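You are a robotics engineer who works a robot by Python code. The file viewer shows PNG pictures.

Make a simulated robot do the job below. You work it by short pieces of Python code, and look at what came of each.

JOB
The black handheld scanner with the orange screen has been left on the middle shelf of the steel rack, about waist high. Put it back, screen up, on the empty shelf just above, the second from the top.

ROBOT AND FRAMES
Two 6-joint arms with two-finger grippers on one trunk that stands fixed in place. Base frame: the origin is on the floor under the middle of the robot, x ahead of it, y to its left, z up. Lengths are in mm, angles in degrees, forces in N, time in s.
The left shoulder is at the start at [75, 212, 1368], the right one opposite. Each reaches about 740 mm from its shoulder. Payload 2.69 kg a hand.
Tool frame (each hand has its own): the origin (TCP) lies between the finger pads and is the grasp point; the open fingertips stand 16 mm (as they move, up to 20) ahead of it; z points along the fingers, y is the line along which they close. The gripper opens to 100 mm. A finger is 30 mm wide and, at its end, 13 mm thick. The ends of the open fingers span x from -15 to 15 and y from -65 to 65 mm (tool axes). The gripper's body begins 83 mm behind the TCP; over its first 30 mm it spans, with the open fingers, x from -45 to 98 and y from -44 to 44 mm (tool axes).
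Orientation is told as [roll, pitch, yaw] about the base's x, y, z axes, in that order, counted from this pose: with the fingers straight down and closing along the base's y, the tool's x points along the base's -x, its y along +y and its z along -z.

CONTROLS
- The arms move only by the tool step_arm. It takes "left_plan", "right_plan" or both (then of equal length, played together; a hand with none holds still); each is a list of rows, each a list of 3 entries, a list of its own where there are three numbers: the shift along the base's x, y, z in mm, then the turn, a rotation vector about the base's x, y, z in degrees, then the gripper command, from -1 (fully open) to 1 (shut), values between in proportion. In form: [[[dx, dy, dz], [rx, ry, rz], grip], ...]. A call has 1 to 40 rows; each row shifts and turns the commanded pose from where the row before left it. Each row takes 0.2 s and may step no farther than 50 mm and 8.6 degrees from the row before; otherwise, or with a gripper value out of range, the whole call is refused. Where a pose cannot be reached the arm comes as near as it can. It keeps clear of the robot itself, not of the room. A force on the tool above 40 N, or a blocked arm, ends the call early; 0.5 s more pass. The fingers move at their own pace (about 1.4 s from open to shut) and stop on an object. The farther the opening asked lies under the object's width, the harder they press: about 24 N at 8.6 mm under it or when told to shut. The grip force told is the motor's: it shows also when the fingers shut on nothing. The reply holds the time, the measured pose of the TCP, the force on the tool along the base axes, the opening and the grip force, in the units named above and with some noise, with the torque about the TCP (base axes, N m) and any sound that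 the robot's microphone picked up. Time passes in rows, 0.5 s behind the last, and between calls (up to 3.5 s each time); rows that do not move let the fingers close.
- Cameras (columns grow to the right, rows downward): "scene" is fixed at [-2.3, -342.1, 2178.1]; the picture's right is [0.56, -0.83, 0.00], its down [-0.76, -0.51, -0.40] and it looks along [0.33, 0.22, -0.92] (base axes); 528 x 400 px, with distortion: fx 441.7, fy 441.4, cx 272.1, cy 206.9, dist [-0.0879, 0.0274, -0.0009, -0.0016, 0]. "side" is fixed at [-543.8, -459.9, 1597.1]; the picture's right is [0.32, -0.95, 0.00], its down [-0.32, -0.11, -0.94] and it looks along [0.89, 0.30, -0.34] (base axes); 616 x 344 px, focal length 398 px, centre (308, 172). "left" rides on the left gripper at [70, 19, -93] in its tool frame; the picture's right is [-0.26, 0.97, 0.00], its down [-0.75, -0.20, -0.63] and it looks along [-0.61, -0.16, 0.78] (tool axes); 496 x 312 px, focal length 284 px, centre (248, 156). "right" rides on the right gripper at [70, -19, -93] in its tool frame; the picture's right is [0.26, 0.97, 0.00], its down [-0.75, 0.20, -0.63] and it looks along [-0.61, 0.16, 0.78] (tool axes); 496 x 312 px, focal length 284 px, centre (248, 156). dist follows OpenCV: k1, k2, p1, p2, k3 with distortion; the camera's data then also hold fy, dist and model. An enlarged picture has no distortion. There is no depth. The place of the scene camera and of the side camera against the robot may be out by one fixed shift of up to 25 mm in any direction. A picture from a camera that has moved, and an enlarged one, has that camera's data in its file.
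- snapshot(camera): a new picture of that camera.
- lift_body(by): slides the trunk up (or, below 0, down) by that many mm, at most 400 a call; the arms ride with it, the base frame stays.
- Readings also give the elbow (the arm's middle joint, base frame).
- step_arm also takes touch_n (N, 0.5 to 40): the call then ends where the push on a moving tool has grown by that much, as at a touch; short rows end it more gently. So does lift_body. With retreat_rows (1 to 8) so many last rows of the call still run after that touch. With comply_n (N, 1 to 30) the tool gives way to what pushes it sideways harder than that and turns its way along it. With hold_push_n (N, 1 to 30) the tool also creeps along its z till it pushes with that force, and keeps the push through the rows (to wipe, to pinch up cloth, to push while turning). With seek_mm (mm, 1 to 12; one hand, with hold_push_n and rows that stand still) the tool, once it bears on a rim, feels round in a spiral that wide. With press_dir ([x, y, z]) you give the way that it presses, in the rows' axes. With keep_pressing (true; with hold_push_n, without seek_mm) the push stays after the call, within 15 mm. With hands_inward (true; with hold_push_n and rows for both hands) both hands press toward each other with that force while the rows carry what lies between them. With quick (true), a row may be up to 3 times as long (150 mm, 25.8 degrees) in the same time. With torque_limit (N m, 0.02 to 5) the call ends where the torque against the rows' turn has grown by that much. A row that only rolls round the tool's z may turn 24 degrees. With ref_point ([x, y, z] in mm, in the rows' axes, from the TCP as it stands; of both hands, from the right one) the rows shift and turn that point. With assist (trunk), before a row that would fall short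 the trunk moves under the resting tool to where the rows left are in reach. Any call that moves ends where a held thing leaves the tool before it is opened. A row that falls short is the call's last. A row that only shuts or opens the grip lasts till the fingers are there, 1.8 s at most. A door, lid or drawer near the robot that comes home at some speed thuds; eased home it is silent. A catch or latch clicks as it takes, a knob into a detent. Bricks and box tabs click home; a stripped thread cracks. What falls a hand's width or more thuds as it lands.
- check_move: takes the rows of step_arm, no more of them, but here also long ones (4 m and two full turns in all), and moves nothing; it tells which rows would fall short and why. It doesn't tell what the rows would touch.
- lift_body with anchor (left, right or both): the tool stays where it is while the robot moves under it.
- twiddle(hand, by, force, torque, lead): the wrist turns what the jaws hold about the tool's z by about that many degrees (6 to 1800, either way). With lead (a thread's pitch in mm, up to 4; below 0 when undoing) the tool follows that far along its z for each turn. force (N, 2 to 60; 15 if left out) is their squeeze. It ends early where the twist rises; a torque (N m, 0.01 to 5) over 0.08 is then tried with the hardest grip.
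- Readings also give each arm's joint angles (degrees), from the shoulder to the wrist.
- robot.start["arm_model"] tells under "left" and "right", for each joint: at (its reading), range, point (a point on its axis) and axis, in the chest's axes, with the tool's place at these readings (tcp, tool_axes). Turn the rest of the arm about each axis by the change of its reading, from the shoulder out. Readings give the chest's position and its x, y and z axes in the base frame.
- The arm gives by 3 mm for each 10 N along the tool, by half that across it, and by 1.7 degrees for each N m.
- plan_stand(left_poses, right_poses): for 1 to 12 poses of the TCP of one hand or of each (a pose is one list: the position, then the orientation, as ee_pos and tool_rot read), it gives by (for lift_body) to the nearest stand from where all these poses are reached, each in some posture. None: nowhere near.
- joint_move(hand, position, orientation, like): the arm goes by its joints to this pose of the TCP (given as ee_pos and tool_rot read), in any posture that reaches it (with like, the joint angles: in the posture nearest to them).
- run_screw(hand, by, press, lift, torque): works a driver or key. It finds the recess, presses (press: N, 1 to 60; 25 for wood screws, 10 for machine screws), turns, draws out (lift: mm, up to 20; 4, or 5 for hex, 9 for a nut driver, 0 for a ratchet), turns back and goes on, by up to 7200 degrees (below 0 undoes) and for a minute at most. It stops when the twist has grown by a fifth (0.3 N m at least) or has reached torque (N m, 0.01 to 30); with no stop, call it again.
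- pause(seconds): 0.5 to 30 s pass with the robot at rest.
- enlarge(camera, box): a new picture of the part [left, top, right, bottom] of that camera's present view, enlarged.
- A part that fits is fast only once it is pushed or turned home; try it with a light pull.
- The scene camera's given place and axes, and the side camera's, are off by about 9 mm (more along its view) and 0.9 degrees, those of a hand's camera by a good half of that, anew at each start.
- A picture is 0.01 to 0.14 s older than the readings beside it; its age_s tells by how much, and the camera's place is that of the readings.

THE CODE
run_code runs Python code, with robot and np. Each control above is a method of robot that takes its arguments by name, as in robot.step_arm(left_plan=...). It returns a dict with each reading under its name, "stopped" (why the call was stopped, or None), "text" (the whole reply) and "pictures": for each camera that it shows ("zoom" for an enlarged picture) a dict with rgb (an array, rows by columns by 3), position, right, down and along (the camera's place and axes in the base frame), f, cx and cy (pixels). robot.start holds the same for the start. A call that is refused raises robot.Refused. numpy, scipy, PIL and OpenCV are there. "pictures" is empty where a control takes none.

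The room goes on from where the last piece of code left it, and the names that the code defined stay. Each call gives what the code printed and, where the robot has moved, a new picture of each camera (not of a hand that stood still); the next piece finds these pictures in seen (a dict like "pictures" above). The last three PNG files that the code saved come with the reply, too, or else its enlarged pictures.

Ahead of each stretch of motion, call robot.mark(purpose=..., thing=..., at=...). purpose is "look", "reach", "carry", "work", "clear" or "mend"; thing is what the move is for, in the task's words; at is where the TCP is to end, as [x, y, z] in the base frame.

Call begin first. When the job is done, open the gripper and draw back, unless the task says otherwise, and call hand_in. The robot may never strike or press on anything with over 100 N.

Request:
begin()

```text
The code runs in /workdir/runs/start0.
t: 0.0
left_ee_pos: [271.0, 287.1, 1456.1]
left_tool_rot: [-0.1, 0.0, 0.0]
left_wrist_force: [0.3, 0.5, 0.1]
left_wrist_torque: [0.01, 0.01, -0.03]
left_grip_width: 100.2
left_grip_force: 0.0
left_joint angles: [16.1, 146.7, 0.0, 99.7, -31.6, 97.1, -169.8]
left_elbow: [49.9, 368.0, 1607.5]
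right_ee_pos: [233.2, -300.5, 1455.1]
right_tool_rot: [-0.1, -0.1, 0.2]
right_wrist_force: [-0.4, -0.8, 0.1]
right_wrist_torque: [-0.01, 0.03, -0.02]
right_grip_width: 100.2
right_grip_force: 0.1
right_joint angles: [28.1, 136.8, 0.0, 104.4, -37.5, 105.5, -161.4]
right_elbow: [39.9, -410.9, 1576.0]
trunk travel left (down, up): [-925.0, 15.0]
chest position: [0.3, 0.6, 1368.8]
chest axes: [[1.0, 0.0002, -0.0001], [-0.0002, 1.0, 0.0], [0.0001, 0.0, 1.0]]
at 0 s; pictures: scene, right, left, side
```

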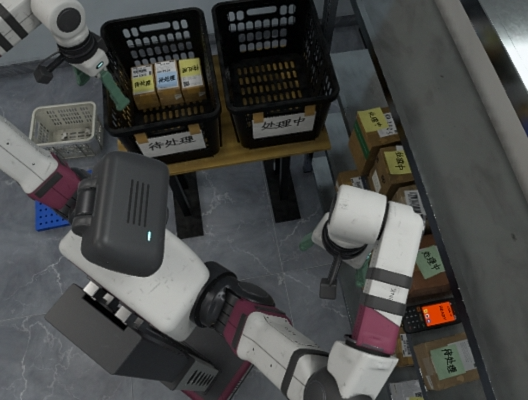

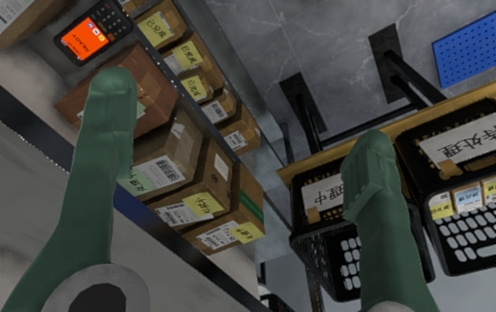

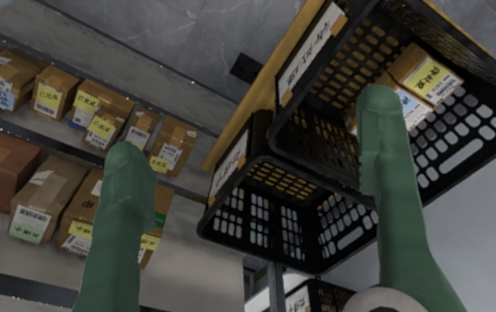

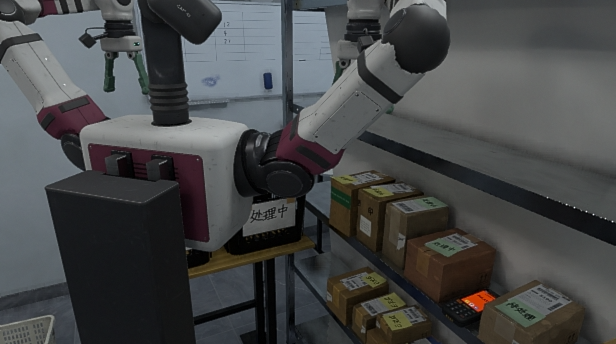

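```python
from PIL import Image
import json
S=robot.start
print(S.keys())
for k,p in S['pictures'].items():
    print(k,{a:(b if a!='rgb' else b.shape) for a,b in p.items()})
print(json.dumps(S['arm_model'],default=lambda o:np.array(o).tolist()))
z1=robot.enlarge(camera='scene',box=[380,270,500,360])['pictures']['zoom']
z2=robot.enlarge(camera='side',box=[410,255,550,344])['pictures']['zoom']
z3=robot.enlarge(camera='right',box=[20,0,180,100])['pictures']['zoom']
for z in (z1,z2,z3): print({a:(b if a!='rgb' else b.shape) for a,b in z.items()})
```

```text
dict_keys(['stopped', 'text', 't', 'left_ee_pos', 'left_tool_rot', 'left_wrist_force', 'left_wrist_torque', 'left_grip_width', 'left_grip_force', 'left_joint angles', 'left_elbow', 'right_ee_pos', 'right_tool_rot', 'right_wrist_force', 'right_wrist_torque', 'right_grip_width', 'right_grip_force', 'right_joint angles', 'right_elbow', 'trunk travel left (down, up)', 'chest position', 'chest axes', 'pictures', 'arm_model'])
scene {'position': array([  -2.3, -342.1, 2178.1]), 'right': array([ 0.5603, -0.8283,  0.    ]), 'down': array([-0.7591, -0.5136, -0.4   ]), 'along': array([ 0.3313,  0.2241, -0.9165]), 'f': 441.7, 'cx': 272.1, 'cy': 206.9, 'fy': 441.4, 'dist': array([-0.0879,  0.0274, -0.0009, -0.0016,  0.    ]), 'model': 'radial', 'age_s': 0.024, 'rgb': (400, 528, 3)}
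right {'position': array([ 162.4, -319.1, 1547.1]), 'right': array([-2.599e-01,  9.657e-01,  3.000e-04]), 'down': array([0.7491, 0.2014, 0.6311]), 'along': array([ 0.6094,  0.1642, -0.7756]), 'f': 283.5, 'cx': 248.0, 'cy': 156.0, 'age_s': 0.037, 'rgb': (312, 496, 3)}
left {'position': array([ 200.8,  305.8, 1548.4]), 'right': array([2.580e-01, 9.661e-01, 4.000e-04]), 'down': array([ 0.7502, -0.2005,  0.6301]), 'along': array([ 0.6089, -0.1623, -0.7765]), 'f': 283.5, 'cx': 248.0, 'cy': 156.0, 'age_s': 0.03, 'rgb': (312, 496, 3)}
side {'position': array([-543.8, -459.9, 1597.1]), 'right': array([ 0.3164, -0.9486,  0.    ]), 'down': array([-0.3207, -0.107 , -0.9411]), 'along': array([ 0.8928,  0.2978, -0.3381]), 'f': 398.0, 'cx': 308.0, 'cy': 172.0, 'age_s': 0.033, 'rgb': (344, 616, 3)}
{"left": {"at": [16.1, 146.68, 0.0, 99.74, -31.62, 97.09, -169.84], "range": [[-66.0, 170.0], [-23.0, 147.0], [0.0, 0.0], [2.0, 144.0], [-164.0, 164.0], [-115.0, 115.0], [-172.0, 172.0]], "point": [[69.9, 148.0, 0.1], [75.2, 212.1, 0.8], [60.0, 260.1, 70.8], [50.9, 369.9, 241.6], [124.1, 371.5, 274.1], [270.4, 287.5, 294.0], [270.4, 287.5, 239.0]], "axis": [[0.0, -0.9553, -0.2955], [0.9608, -0.082, 0.265], [0.0, 0.0, 0.0], [0.2141, 0.8266, -0.5204], [-0.9768, 0.175, -0.1238], [0.1764, 0.9843, -0.0002], [-0.0003, 0.0003, 1.0]], "slides": [false, false, false, false, false, false, false], "tcp": [270.5, 287.4, 89.0], "tool_axes": [[-1.0, 0.0, -0.0003], [0.0, 1.0, -0.0003], [0.0003, -0.0003, -1.0]]}, "right": {"at": [28.12, 136.82, 0.0, 104.36, -37.5, 105.48, -161.41], "range": [[-66.0, 170.0], [-23.0, 147.0], [0.0, 0.0], [2.0, 144.0], [-164.0, 164.0], [-115.0, 115.0], [-172.0, 172.0]], "point": [[69.9, -148.0, 0.1], [78.9, -211.6, 2.2], [58.8, -272.1, 60.3], [36.1, -409.5, 208.3], [104.6, -404.0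, 249.6], [232.3, -300.7, 292.7], [232.5, -300.6, 237.7]], "axis": [[0.0, -0.9553, 0.2955], [-0.8819, -0.1393, -0.4504], [0.0, 0.0, 0.0], [-0.4098, 0.6989, 0.5862], [0.9122, 0.309, 0.2692], [-0.3208, 0.9472, -0.0002], [0.0024, 0.0006, -1.0]], "slides": [false, false, false, false, false, false, false], "tcp": [232.8, -300.5, 87.7], "tool_axes": [[-1.0, -0.0021, -0.0024], [-0.0021, 1.0, 0.0006], [0.0024, 0.0006, -1.0]]}}
{'position': array([  -2.3, -342.1, 2178.1]), 'right': array([ 0.5603, -0.8283,  0.    ]), 'down': array([-0.7591, -0.5136, -0.4   ]), 'along': array([ 0.3313,  0.2241, -0.9165]), 'f': 1829.8, 'cx': -451.1, 'cy': -261.4, 'age_s': 0.024, 'rgb': (399, 528, 3)}
{'position': array([-543.8, -459.9, 1597.1]), 'right': array([ 0.3164, -0.9486,  0.    ]), 'down': array([-0.3207, -0.107 , -0.9411]), 'along': array([ 0.8928,  0.2978, -0.3381]), 'f': 1538.3, 'cx': -356.8, 'cy': -320.8, 'age_s': 0.033, 'rgb': (344, 616, 3)}
{'position': array([ 162.4, -319.1, 1547.1]), 'right': array([-2.599e-01,  9.657e-01,  3.000e-04]), 'down': array([0.7491, 0.2014, 0.6311]), 'along': array([ 0.6094,  0.1642, -0.7756]), 'f': 878.9, 'cx': 706.8, 'cy': 483.6, 'age_s': 0.037, 'rgb': (312, 496, 3)}
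at 0 s; pictures: 002_zoom.png, 003_zoom.png, 004_zoom.png
```

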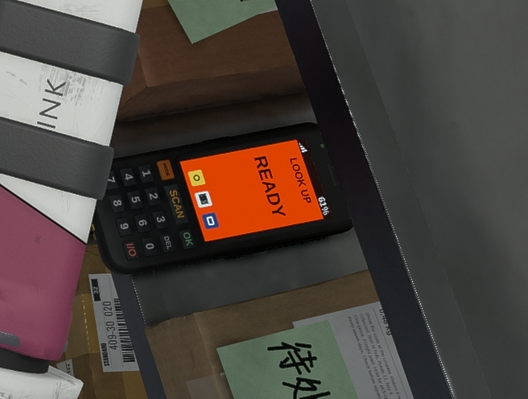

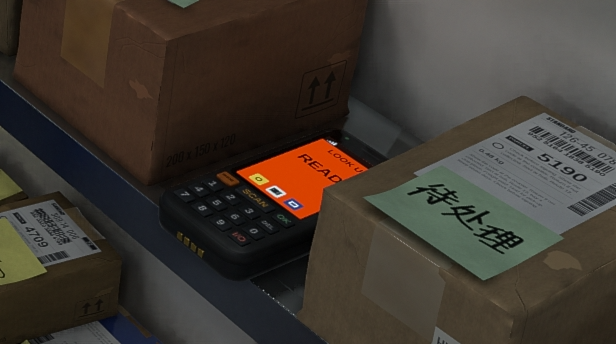

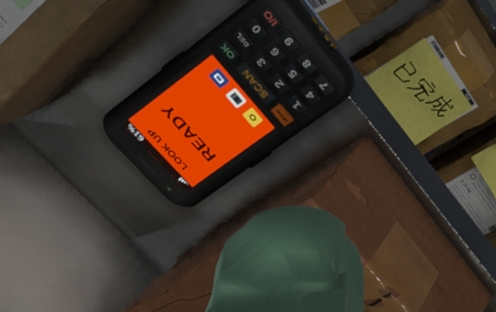

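```python
import cv2
def ray(p,u,v):
    if 'dist' in p and p.get('dist') is not None:
        K=np.array([[p['f'],0,p['cx']],[0,p.get('fy',p['f']),p['cy']],[0,0,1]])
        x,y=cv2.undistortPoints(np.array([[[u,v]]],float),K,np.array(p['dist']))[0,0]
    else:
        x=(u-p['cx'])/p['f']; y=(v-p['cy'])/p['f']
    d=np.array(p['along'])+x*np.array(p['right'])+y*np.array(p['down'])
    return np.array(p['position'],float),d/np.linalg.norm(d)
def tri(*obs):
    A=np.zeros((3,3));b=np.zeros(3);rs=[ray(*o) for o in obs]
    for o,d in rs:
        M=np.eye(3)-np.outer(d,d);A+=M;b+=M@o
    X=np.linalg.solve(A,b)
    return X.round(1),[round(float(np.linalg.norm(np.cross(X-o,d))),1) for o,d in rs]
def proj(p,X):
    d=np.array(X,float)-p['position']
    c=np.array([d@p['right'],d@p['down'],d@p['along']])
    if p.get('dist') is not None:
        K=np.array([[p['f'],0,p['cx']],[0,p.get('fy',p['f']),p['cy']],[0,0,1]])
        return cv2.projectPoints(c[None],np.zeros(3),np.zeros(3),K,np.array(p['dist']))[0][0,0]
    return np.array([p['cx']+p['f']*c[0]/c[2],p['cy']+p['f']*c[1]/c[2]])
def onpl(p,u,v,ax,val):
    o,d=ray(p,u,v); return (o+d*(val-o[ax])/d[ax]).round(1)
def save(p,name,s=2,g=0.6):
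    a=(255*(p['rgb']/255.)**g).astype(np.uint8)
    Image.fromarray(a).resize((a.shape[1]*s,a.shape[0]*s),Image.BICUBIC).save(name)
def Z(cam,box): return robot.enlarge(camera=cam,box=box)['pictures']['zoom']
a1=Z('scene',[390,285,478,351]); a2=Z('side',[425,277,528,335]); a3=Z('right',[40,0,146,67])
save(a1,'a1.png');save(a2,'a2.png');save(a3,'a3.png')
```

```text
at 0 s; pictures: a1.png, a2.png, a3.png
```

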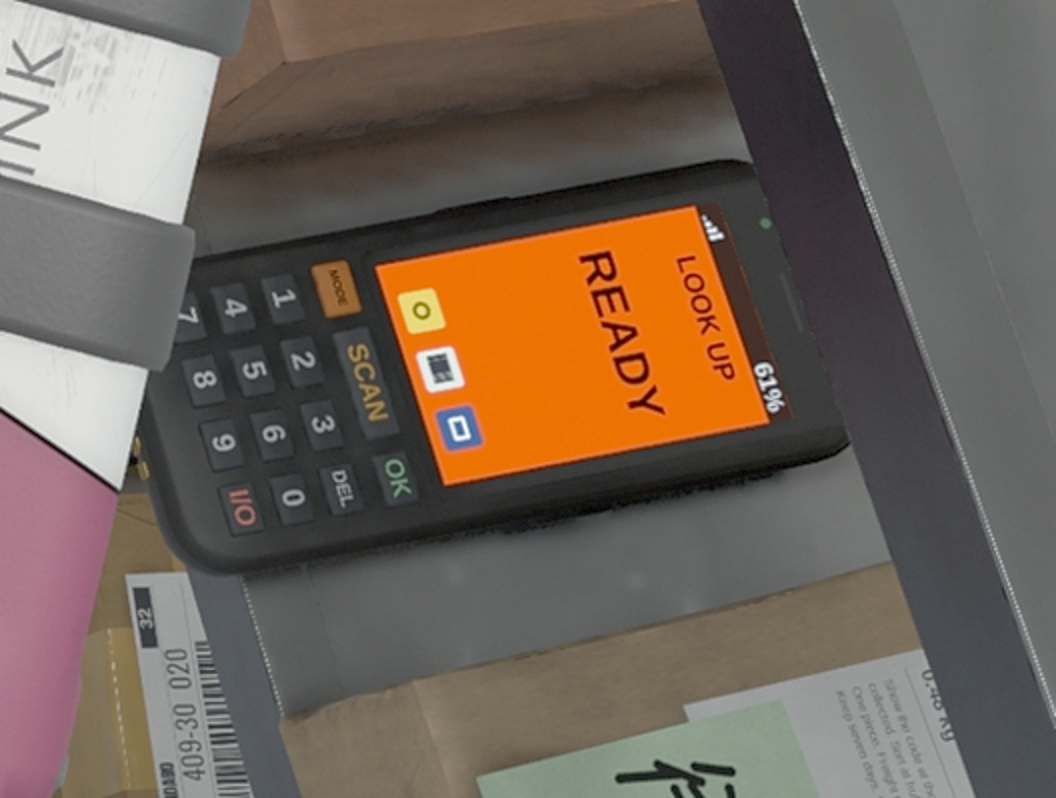

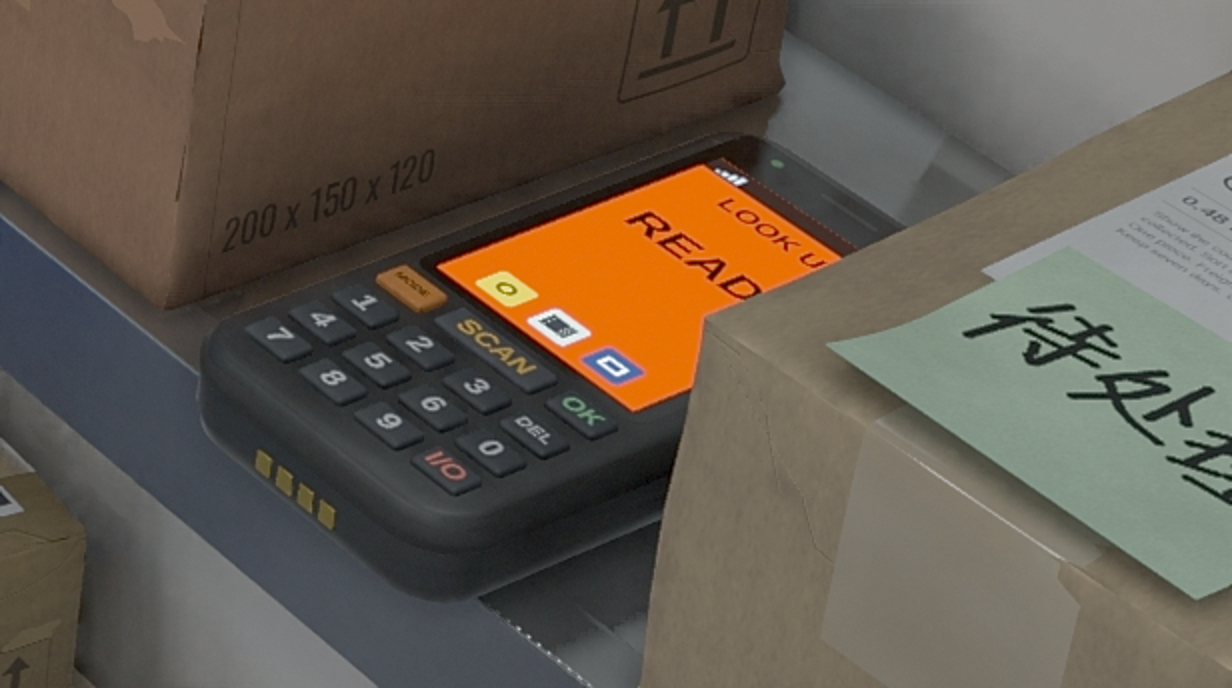

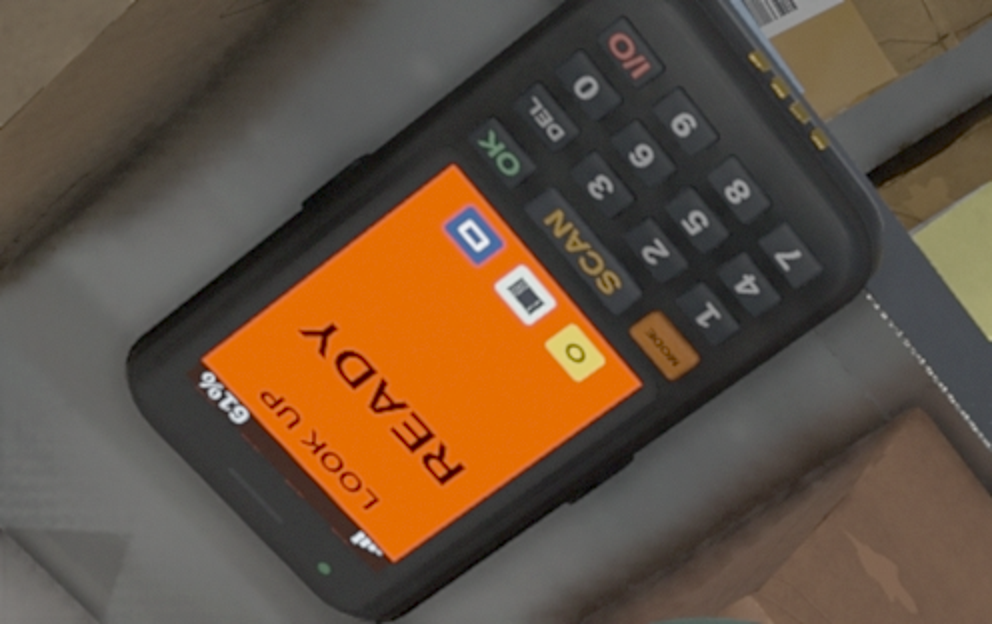

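```python
pts={'BL':((376,266),(437,267),(642,384)),'BR':((444,485),(633,411),(453,164)),'TL':((696,206),(704,165),(394,563)),'TR':((770,422),None,(201,359)),
'led':((766,223),(777,163),(324,568)),'IO':((241,508),(447,466),(629,55)),'8':((204,379),(333,378),(737,191)),'1':((284,298),(364,301),(707,315))}
for k,v in pts.items():
    ob=[(p,q[0]/2,q[1]/2) for p,q in zip((a1,a2,a3),v) if q]
    print(k,tri(*ob), 'sc+r',tri(ob[0],ob[-1]), 'sd+r',tri(ob[1],ob[-1]) if len(ob)==3 else '', 'sc+sd',tri(ob[0],ob[1]))
P=S['pictures']
save(P['scene'],'b1.png',3);save(P['side'],'b2.png',3);save(P['right'],'b3.png',3)
```

```text
BL (array([ 435.1, -567.2,  908. ]), [2.6, 3.2, 5.7]) sc+r (array([ 449.2, -576.5,  868.9]), [1.4, 1.4]) sd+r (array([ 431.8, -565.5,  910.5]), [4.2, 4.2]) sc+sd (array([ 436.7, -569.3,  909.4]), [0.4, 0.4])
BR (array([ 395.9, -605.7,  908.4]), [2.1, 3.6, 5.4]) sc+r (array([ 404.6, -613. ,  880.1]), [2.1, 2.1]) sd+r (array([ 393.1, -604.4,  910.5]), [4.4, 4.4]) sc+sd (array([ 397.5, -607.7,  909.6]), [1.1, 1.1])
TL (array([ 495.1, -627.8,  907.5]), [1.8, 3.4, 5.2]) sc+r (array([ 507.2, -636.2,  878.5]), [0.4, 0.4]) sd+r (array([ 492.8, -626.3,  909.2]), [4.2, 4.2]) sc+sd (array([ 495.2, -629.5,  910.2]), [0.6, 0.6])
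TR (array([ 464.4, -673.7,  884.1]), [1.4, 1.4]) sc+r (array([ 464.4, -673.7,  884.1]), [1.4, 1.4]) sd+r  sc+sd (array([ 464.4, -673.7,  884.1]), [1.4, 1.4])
led (array([ 500.8, -644.2,  907.9]), [1.8, 3.3, 5.1]) sc+r (array([ 512.3, -652.5,  880.6]), [0.6, 0.6]) sd+r (array([ 498.3, -642.6,  909.7]), [4.1, 4.1]) sc+sd (array([ 501. , -645.8,  910.4]), [0.6, 0.6])
IO (array([ 362.1, -566.3,  910.2]), [2.3, 3.7, 5.7]) sc+r (array([ 371. , -573.3,  878.3]), [2.4, 2.4]) sd+r (array([ 359.4, -565.1,  912.3]), [4.5, 4.5]) sc+sd (array([ 364.1, -568.5,  911. ]), [1.1, 1.1])
8 (array([ 384.9, -544. ,  910.1]), [2.7, 3.2, 5.7]) sc+r (array([ 396.9, -552.4,  870.8]), [2.3, 2.3]) sd+r (array([ 381.6, -542.5,  912.6]), [4.2, 4.2]) sc+sd (array([ 387.1, -546.2,  910.6]), [0.6, 0.6])
1 (array([ 414.1, -551.1,  910.5]), [2.8, 3.0, 5.6]) sc+r (array([ 428.2, -560.4,  869. ]), [1.7, 1.7]) sd+r (array([ 410.7, -549.4,  913. ]), [4.1, 4.1]) sc+sd (array([ 415.9, -553.2,  911.5]), [0.3, 0.3])
at 0 s; pictures: b1.png, b2.png, b3.png
```

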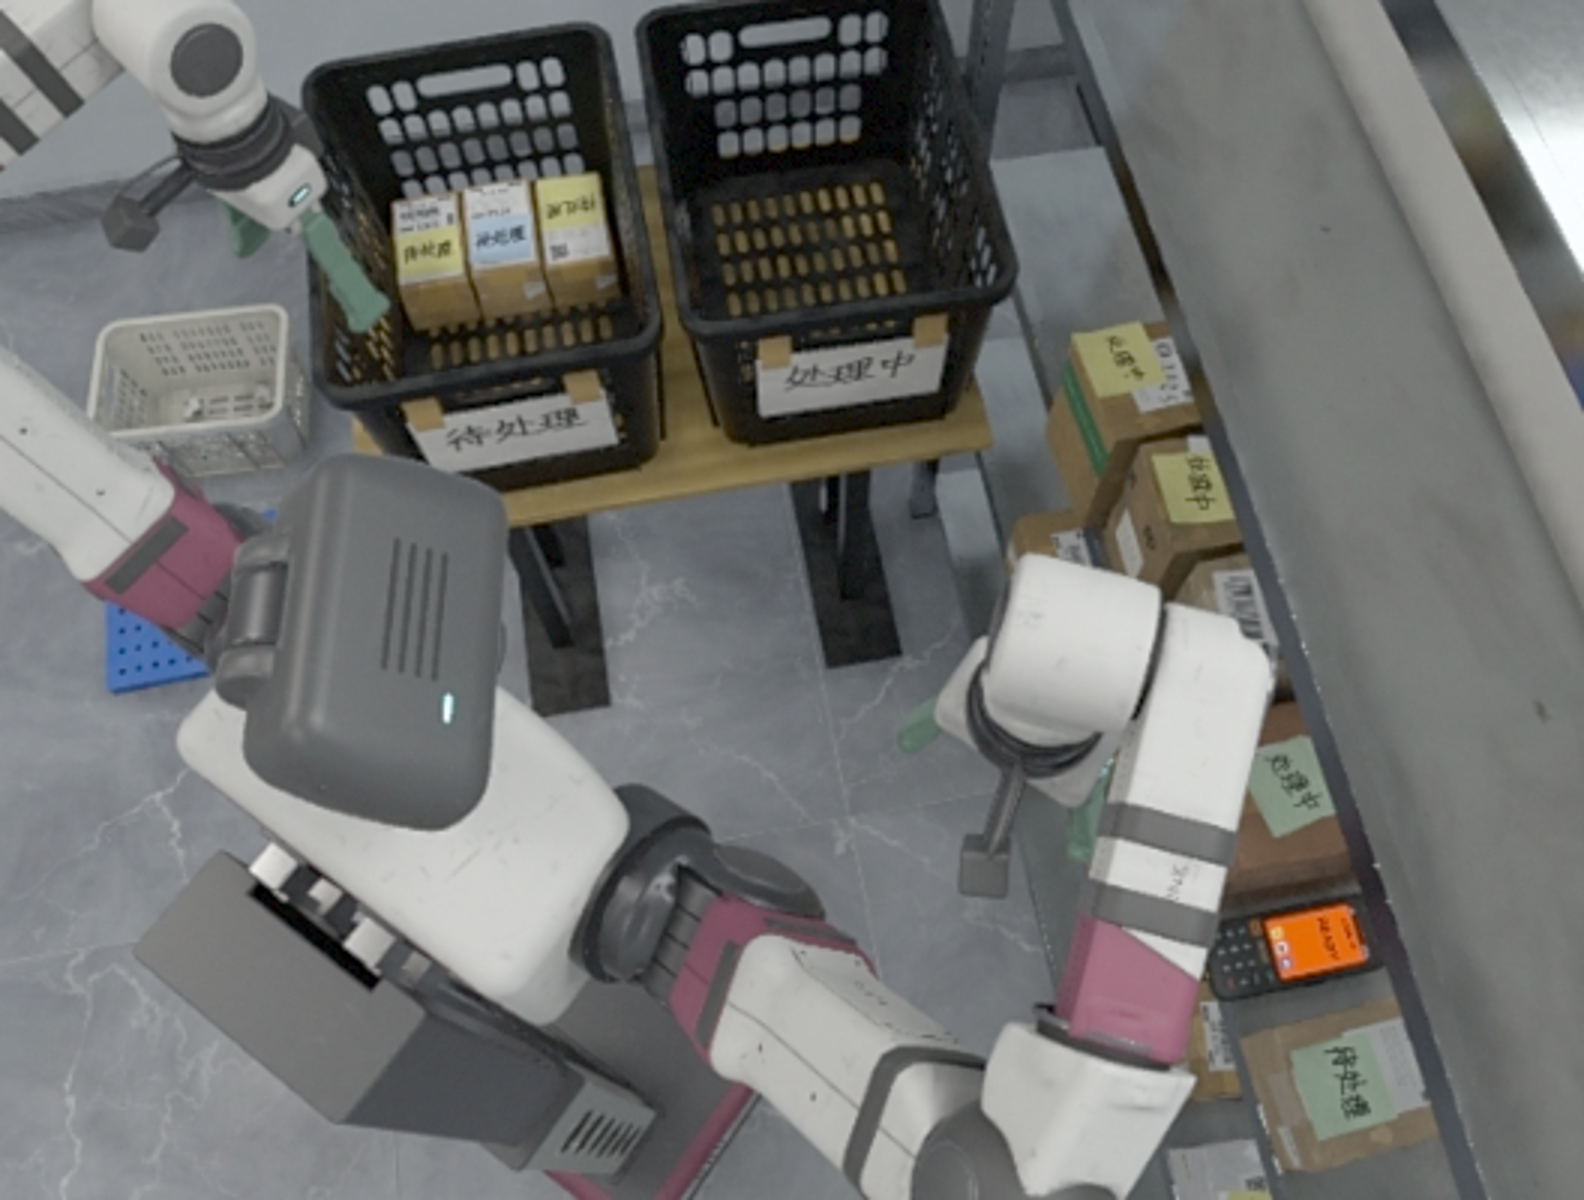

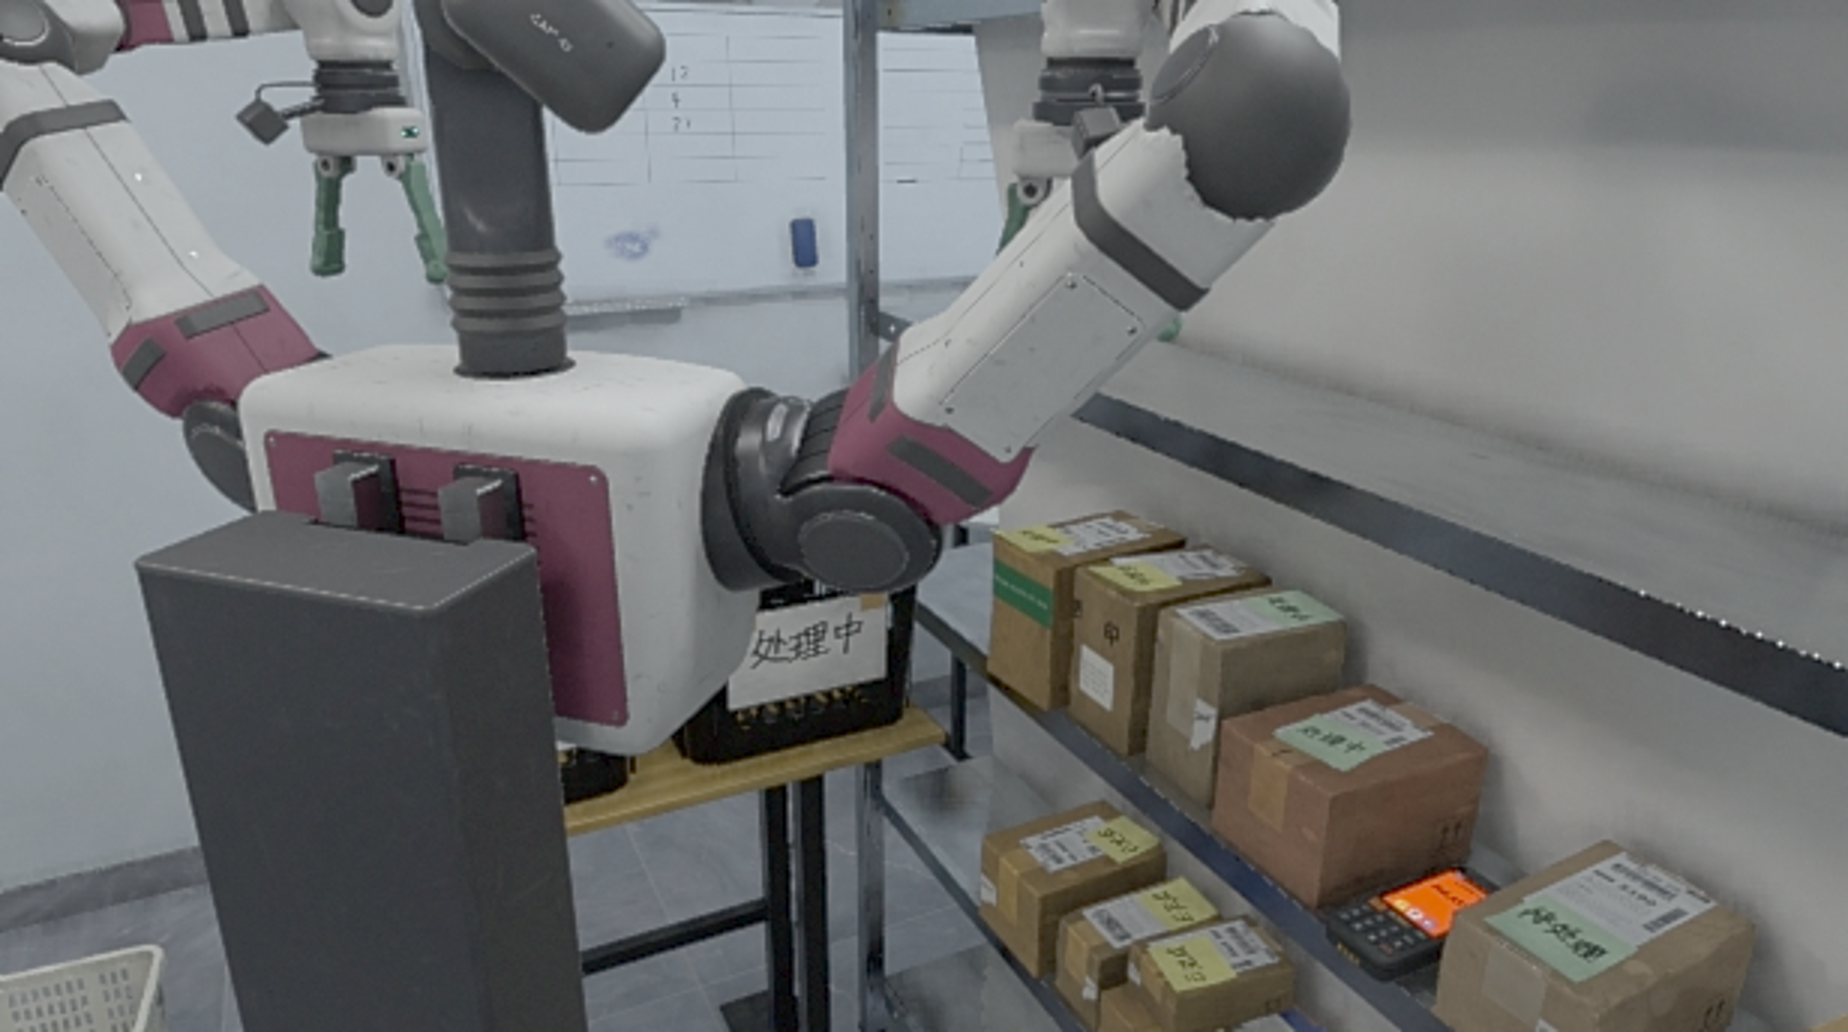

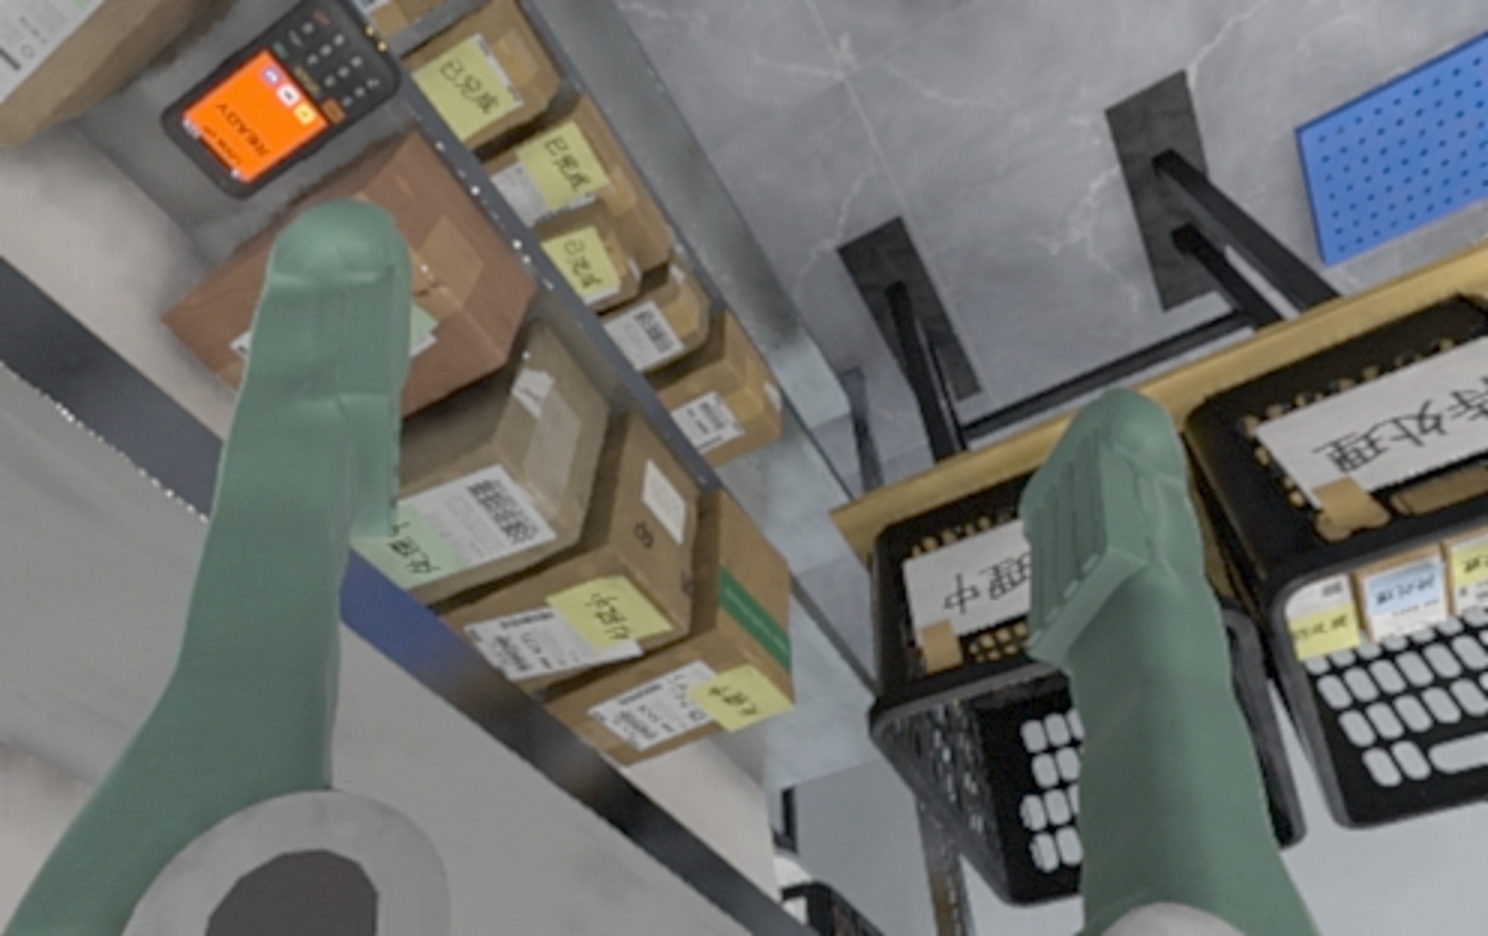

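```python
save(P['left'],'b4.png',3)
c1=Z('side',[260,0,440,150]); save(c1,'c1.png')
c2=Z('scene',[328,0,528,150]); save(c2,'c2.png')
def plane(p,q1,q2,s=1):
    o,d1=ray(p,q1[0]/s,q1[1]/s);_,d2=ray(p,q2[0]/s,q2[1]/s)
    n=np.cross(d1,d2);n/=np.linalg.norm(n);return n,n@o
def line(pl1,pl2,near):
    d=np.cross(pl1[0],pl2[0]);d/=np.linalg.norm(d)
    X=np.linalg.solve(np.array([pl1[0],pl2[0],d]),[pl1[1],pl2[1],d@np.array(near)])
    return X.round(1),d.round(3)
u_sc=plane(P['scene'],(1268,555),(1478,1180),3);u_sd=plane(P['side'],(1100,394),(1840,664),3);u_r=plane(P['right'],(65,412),(700,897),3)
print(line(u_sc,u_sd,[400,-540,1300]),line(u_r,u_sd,[400,-540,1300]),line(u_sc,u_r,[400,-540,1300]))
m_sc=plane(a1,(243,580),(281,715),2);m_sd=plane(P['side'],(920,600),(1430,1010),3);m_r=plane(P['right'],(440,146),(703,480),3)
print(line(m_sc,m_sd,[400,-540,900]),line(m_r,m_sd,[400,-540,900]))
```

```text
(array([ 392.6, -532.4, 1296.5]), array([-0.72 , -0.694,  0.016])) (array([ 375.3, -513.4, 1307.1]), array([ 0.731,  0.682, -0.022])) (array([ 398.3, -538.4, 1278.8]), array([ 0.716,  0.698, -0.004]))
(array([ 399.4, -540.6,  882.2]), array([-0.737, -0.675,  0.048])) (array([ 385.4, -525.2,  902.7]), array([ 0.713,  0.701, -0.013]))
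at 0 s; pictures: b4.png, c1.png, c2.png
```

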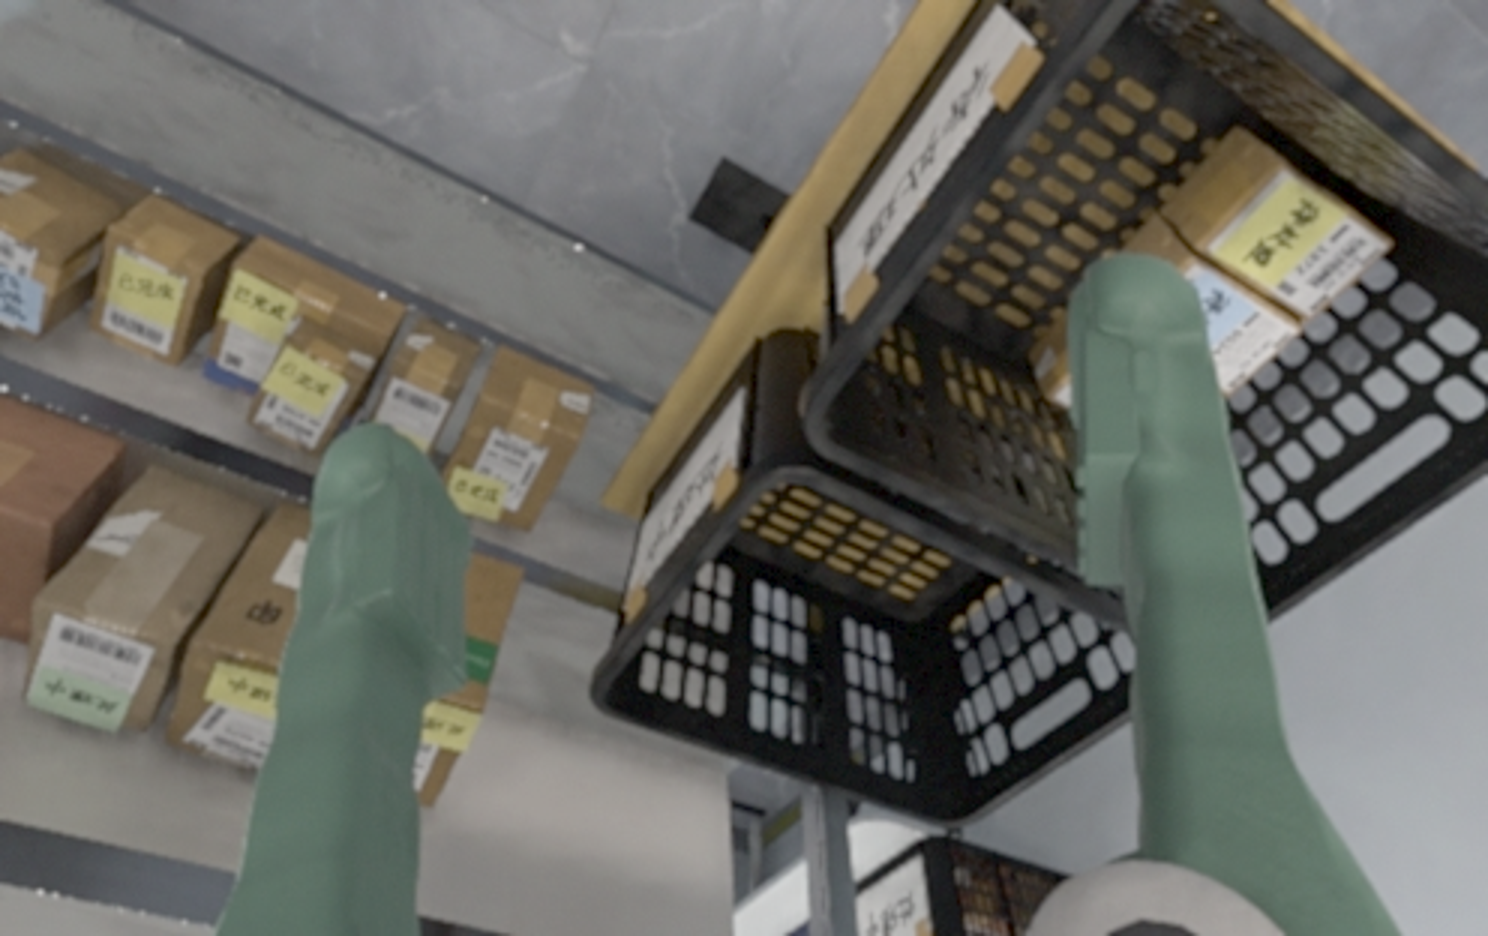

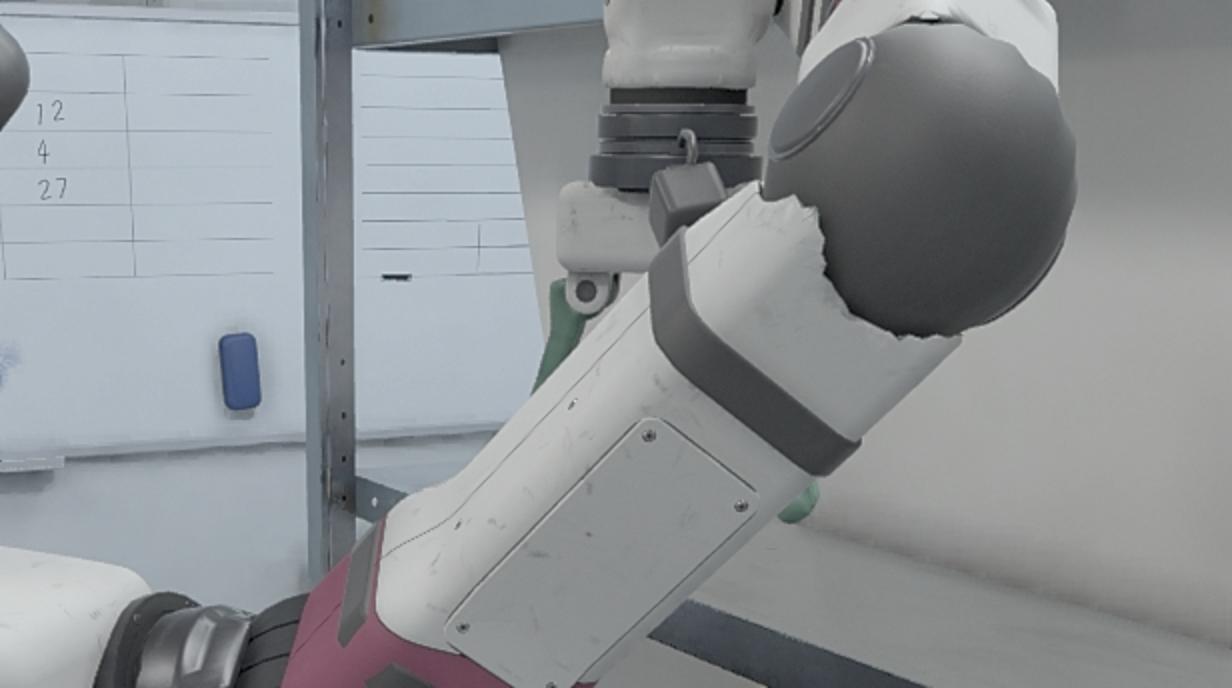

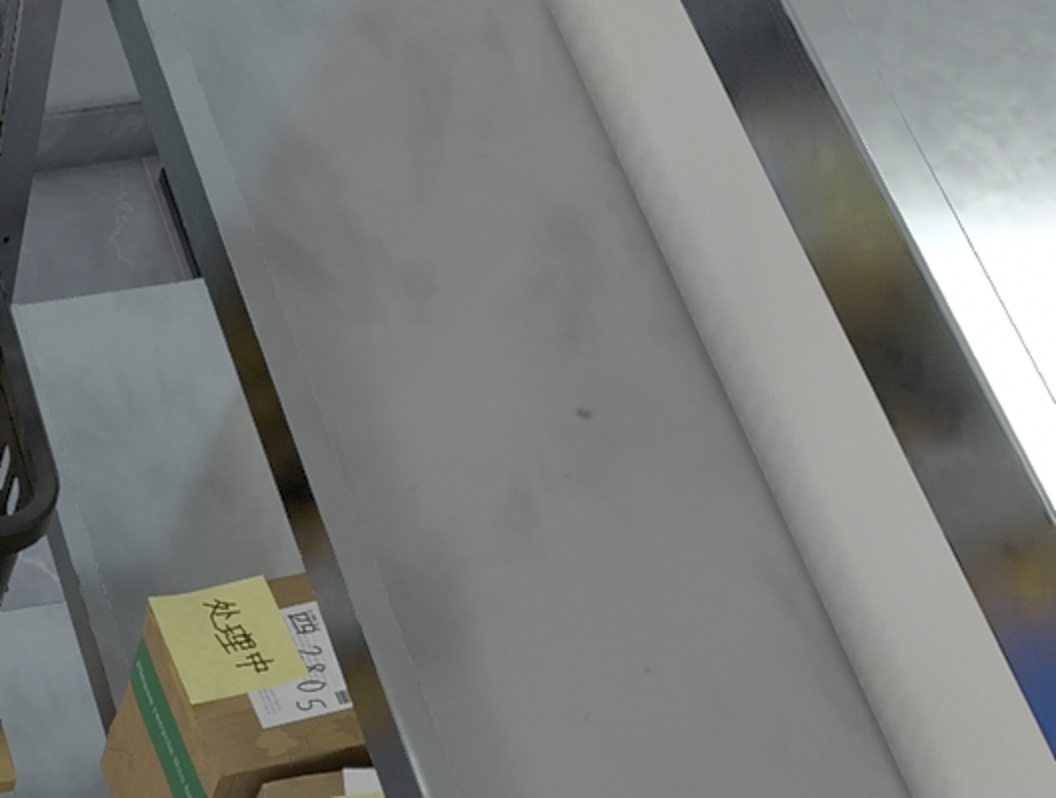

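```python
U=np.array([0.716,0.698,0]);U/=np.linalg.norm(U);N=np.array([U[1],-U[0],0]);EZ=np.array([0,0,1.])
O=np.array([415.5,-586.5,0])
def rk(X): X=np.array(X)-O; return np.array([X@U,X@N,X[2]]).round(1)
print('scene outline')
for nm,q,z in [('BL',(376,266),908),('BR',(444,485),908),('TL',(696,206),908),('TR',(770,422),908),('Lside',(300,237),902),('Lside',(650,171),902),('btn',(435,208),898),('btn',(530,191),898),('Rside',(330,560),895),('Rside',(780,468),895),('end',(150,480),895),
  ('edge',(243,580),884),('edge',(281,715),884),('boxR bot',(283,720),884),('boxR top',(415,680),995),('boxR top',(888,565),995),('boxL bot',(205,165),884),('boxL bot',(715,72),884),('boxL top',(285,63),1004),('boxL top',(680,3),1004)]:
    print(nm,rk(onpl(a1,q[0]/2,q[1]/2,2,z)))
print('right outline')
for nm,q,z in [('BL',(642,384),908),('BR',(453,164),908),('TL',(394,563),908),('TR',(201,359),908),('btn',(303,205),898),('btn',(368,155),898),('btn',(568,503),895),('btn',(633,460),895),('far',(220,510),904),('end',(830,140),890),('edge',(868,296),884),('edge',(988,445),884),('boxL',(922,408),884),('boxR',(0,270),884),('boxR',(290,0),884)]:
    print(nm,rk(onpl(a3,q[0]/2,q[1]/2,2,z)))
print('boxL bottom corner',[ (rk(t[0]),t[1]) for t in [tri((a2,165/2,306/2),(a3,922/2,408/2))]])
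print('boxR top corner',[ (rk(t[0]),t[1]) for t in [tri((a2,706/2,318/2),(a1,415/2,680/2))]])
print('pins',[ (rk(t[0]),t[1]) for t in [tri((a2,263/2,464/2),(a3,820/2,139/2)),tri((a2,327/2,516/2),(a3,757/2,61/2)),tri((a2,437/2,267/2),(a3,642/2,384/2))]])
print('upper back',rk(onpl(c2,550/2,0,2,1290)),rk(onpl(c2,910/2,795/2,2,1290)),'front',rk(onpl(c2,430/2,795/2,2,1290)),rk(onpl(c2,140/2,0,2,1290)))
d1=Z('side',[70,10,180,100]); save(d1,'d1.png')
d2=Z('scene',[25,30,145,120]); save(d2,'d2.png')
```

```text
scene outline
BL [ 27.6   2.6 908. ]
BR [-26.8   2.4 908. ]
TL [ 27.8  86.8 908. ]
TR [-26.5  87.  908. ]
Lside [ 38.7 -11.8 902. ]
Lside [ 39.1  81.  902. ]
btn [ 40.2  25.7 898. ]
btn [ 40.1  50.8 898. ]
Rside [-38.2 -26.5 895. ]
Rside [-36.7  91.2 895. ]
end [-11.6 -64.7 895. ]
edge [-38.1 -45.6 884. ]
edge [-70.9 -46.1 884. ]
boxR bot [-72.1 -45.9 884. ]
boxR top [-74.  -49.9 995. ]
boxR top [-68.8  64.6 995. ]
boxL bot [ 63.2 -23.9 884. ]
boxL bot [ 63.  113.9 884. ]
boxL top [  65.3  -39.2 1004. ]
boxL top [  62.4   57.5 1004. ]
right outline
BL [ 28.4  -6.5 908. ]
BR [-26.6  -5.8 908. ]
TL [ 29.5  78.8 908. ]
TR [-25.9  79.  908. ]
btn [-37.7  36.7 898. ]
btn [-37.8  15.1 898. ]
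btn [ 40.5  38.4 895. ]
btn [ 40.8  16.5 895. ]
far [ -0.  107.9 904. ]
end [ 11.1 -74.8 890. ]
edge [ 40.9 -55.5 884. ]
edge [ 81.5 -56.4 884. ]
boxL [ 66.9 -48.4 884. ]
boxR [-64. 120. 884.]
boxR [-69.2  12.5 884. ]
boxL bottom corner [(array([ 64.4, -46. , 887.9]), [4.5, 4.5])]
boxR top corner [(array([-74.5, -44.5, 983.2]), [1.7, 1.7])]
pins [(array([  7.7, -71.2, 894.6]), [4.1, 4.1]), (array([-10.9, -70.6, 894.6]), [3.9, 3.9]), (array([ 26.3,  -3.7, 910.5]), [4.2, 4.2])]
upper back [ 819.4  176.3 1290. ] [ 296.3  174.1 1290. ] front [ 335.9  -46.5 1290. ] [ 860.1  -49.9 1290. ]
at 0 s; pictures: d1.png, d2.png
```

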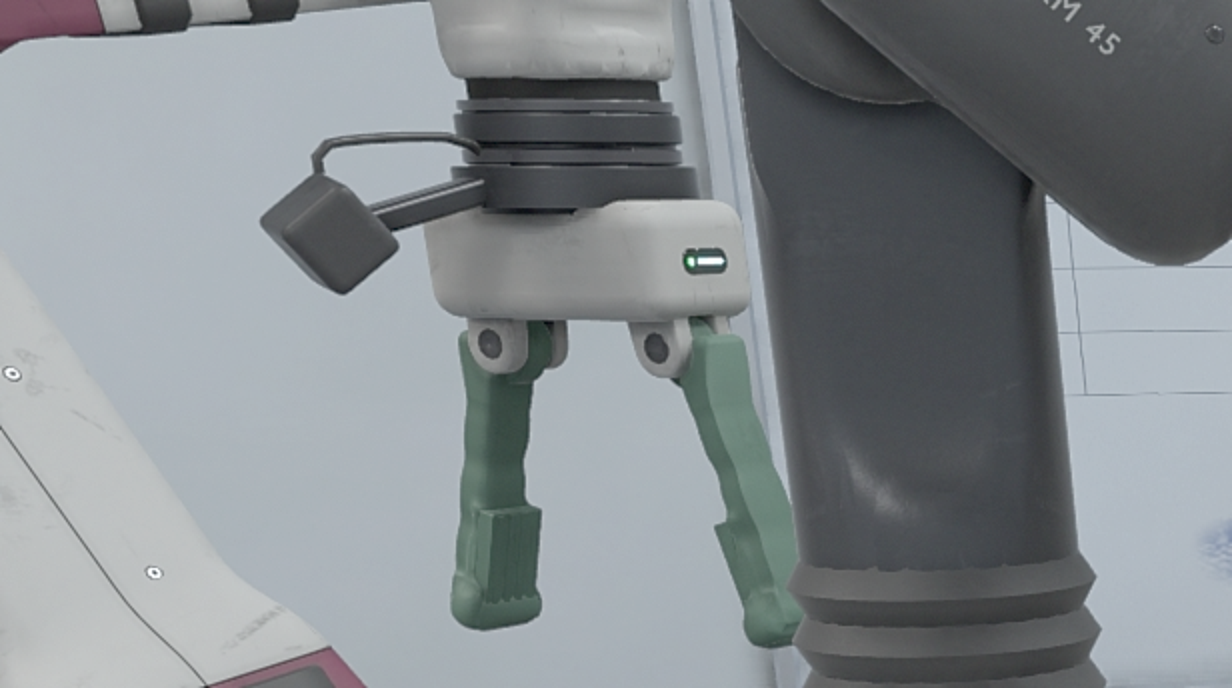

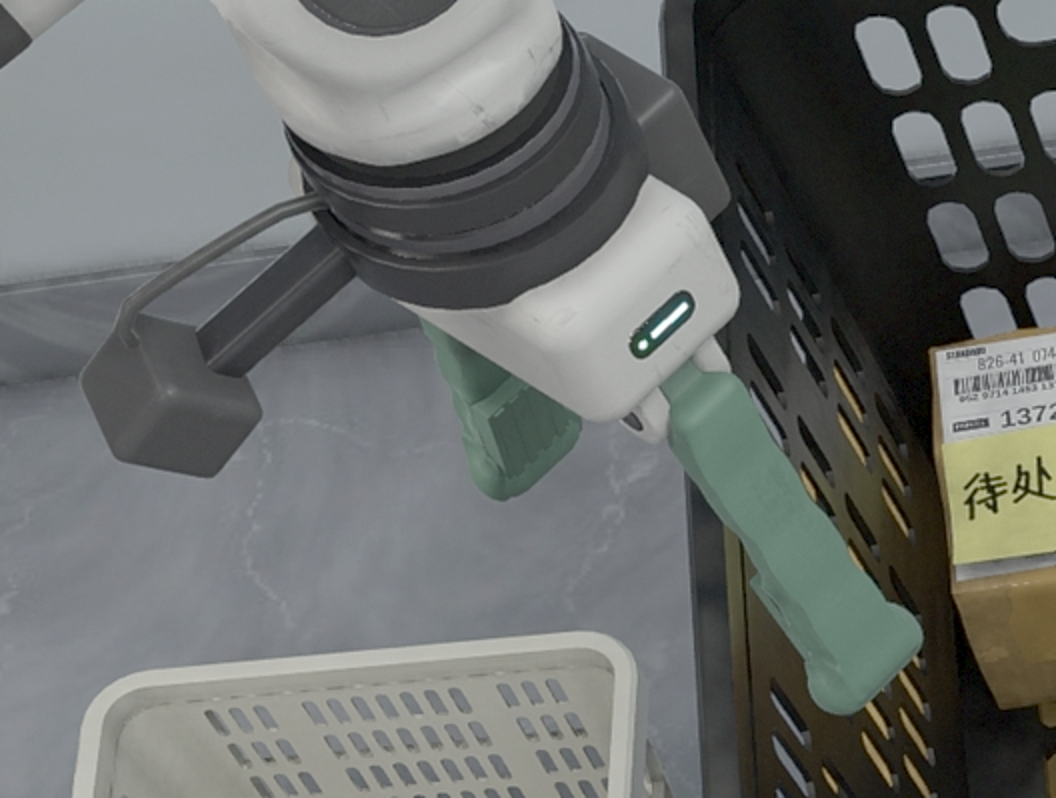

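```python
e1=Z('right',[290,120,450,230]); save(e1,'e1.png')
e2=Z('right',[30,55,230,190]); save(e2,'e2.png')
e3=Z('side',[90,45,180,97]); save(e3,'e3.png')
tc=dict(position=np.array([70,-19,-93.]),right=np.array([0.26,0.966,0]),down=np.array([-0.75,0.2,-0.63]),along=np.array([-0.609,0.163,0.776]),f=283.5,cx=248,cy=156)
for w in (9,11,13):
    print(w,[onpl(tc,u/3,v/3,0,x*w) for u,v,x in [(1103,432,1),(1025,490,-1),(1108,555,1),(1030,650,-1),(398,400,-1),(392,535,-1)]])
```

```text
9 [array([ 9. , 54.4, 11.7]), array([-9. , 52. , 17.6]), array([  9. ,  44.4, -17.4]), array([ -9. ,  42.5, -18.7]), array([ -9. , -48.7,   6.7]), array([ -9. , -41.5, -19. ])]
11 [array([11. , 52. ,  8.3]), array([-11. ,  53.8,  20.4]), array([ 11. ,  42.3, -19.9]), array([-11. ,  44. , -16.9]), array([-11. , -49.4,   9.2]), array([-11. , -42.1, -17.2])]
13 [array([13. , 49.6,  4.9]), array([-13. ,  55.6,  23.2]), array([ 13. ,  40.2, -22.4]), array([-13. ,  45.6, -15. ]), array([-13. , -50.2,  11.7]), array([-13. , -42.7, -15.3])]
at 0 s; pictures: e1.png, e2.png, e3.png
```

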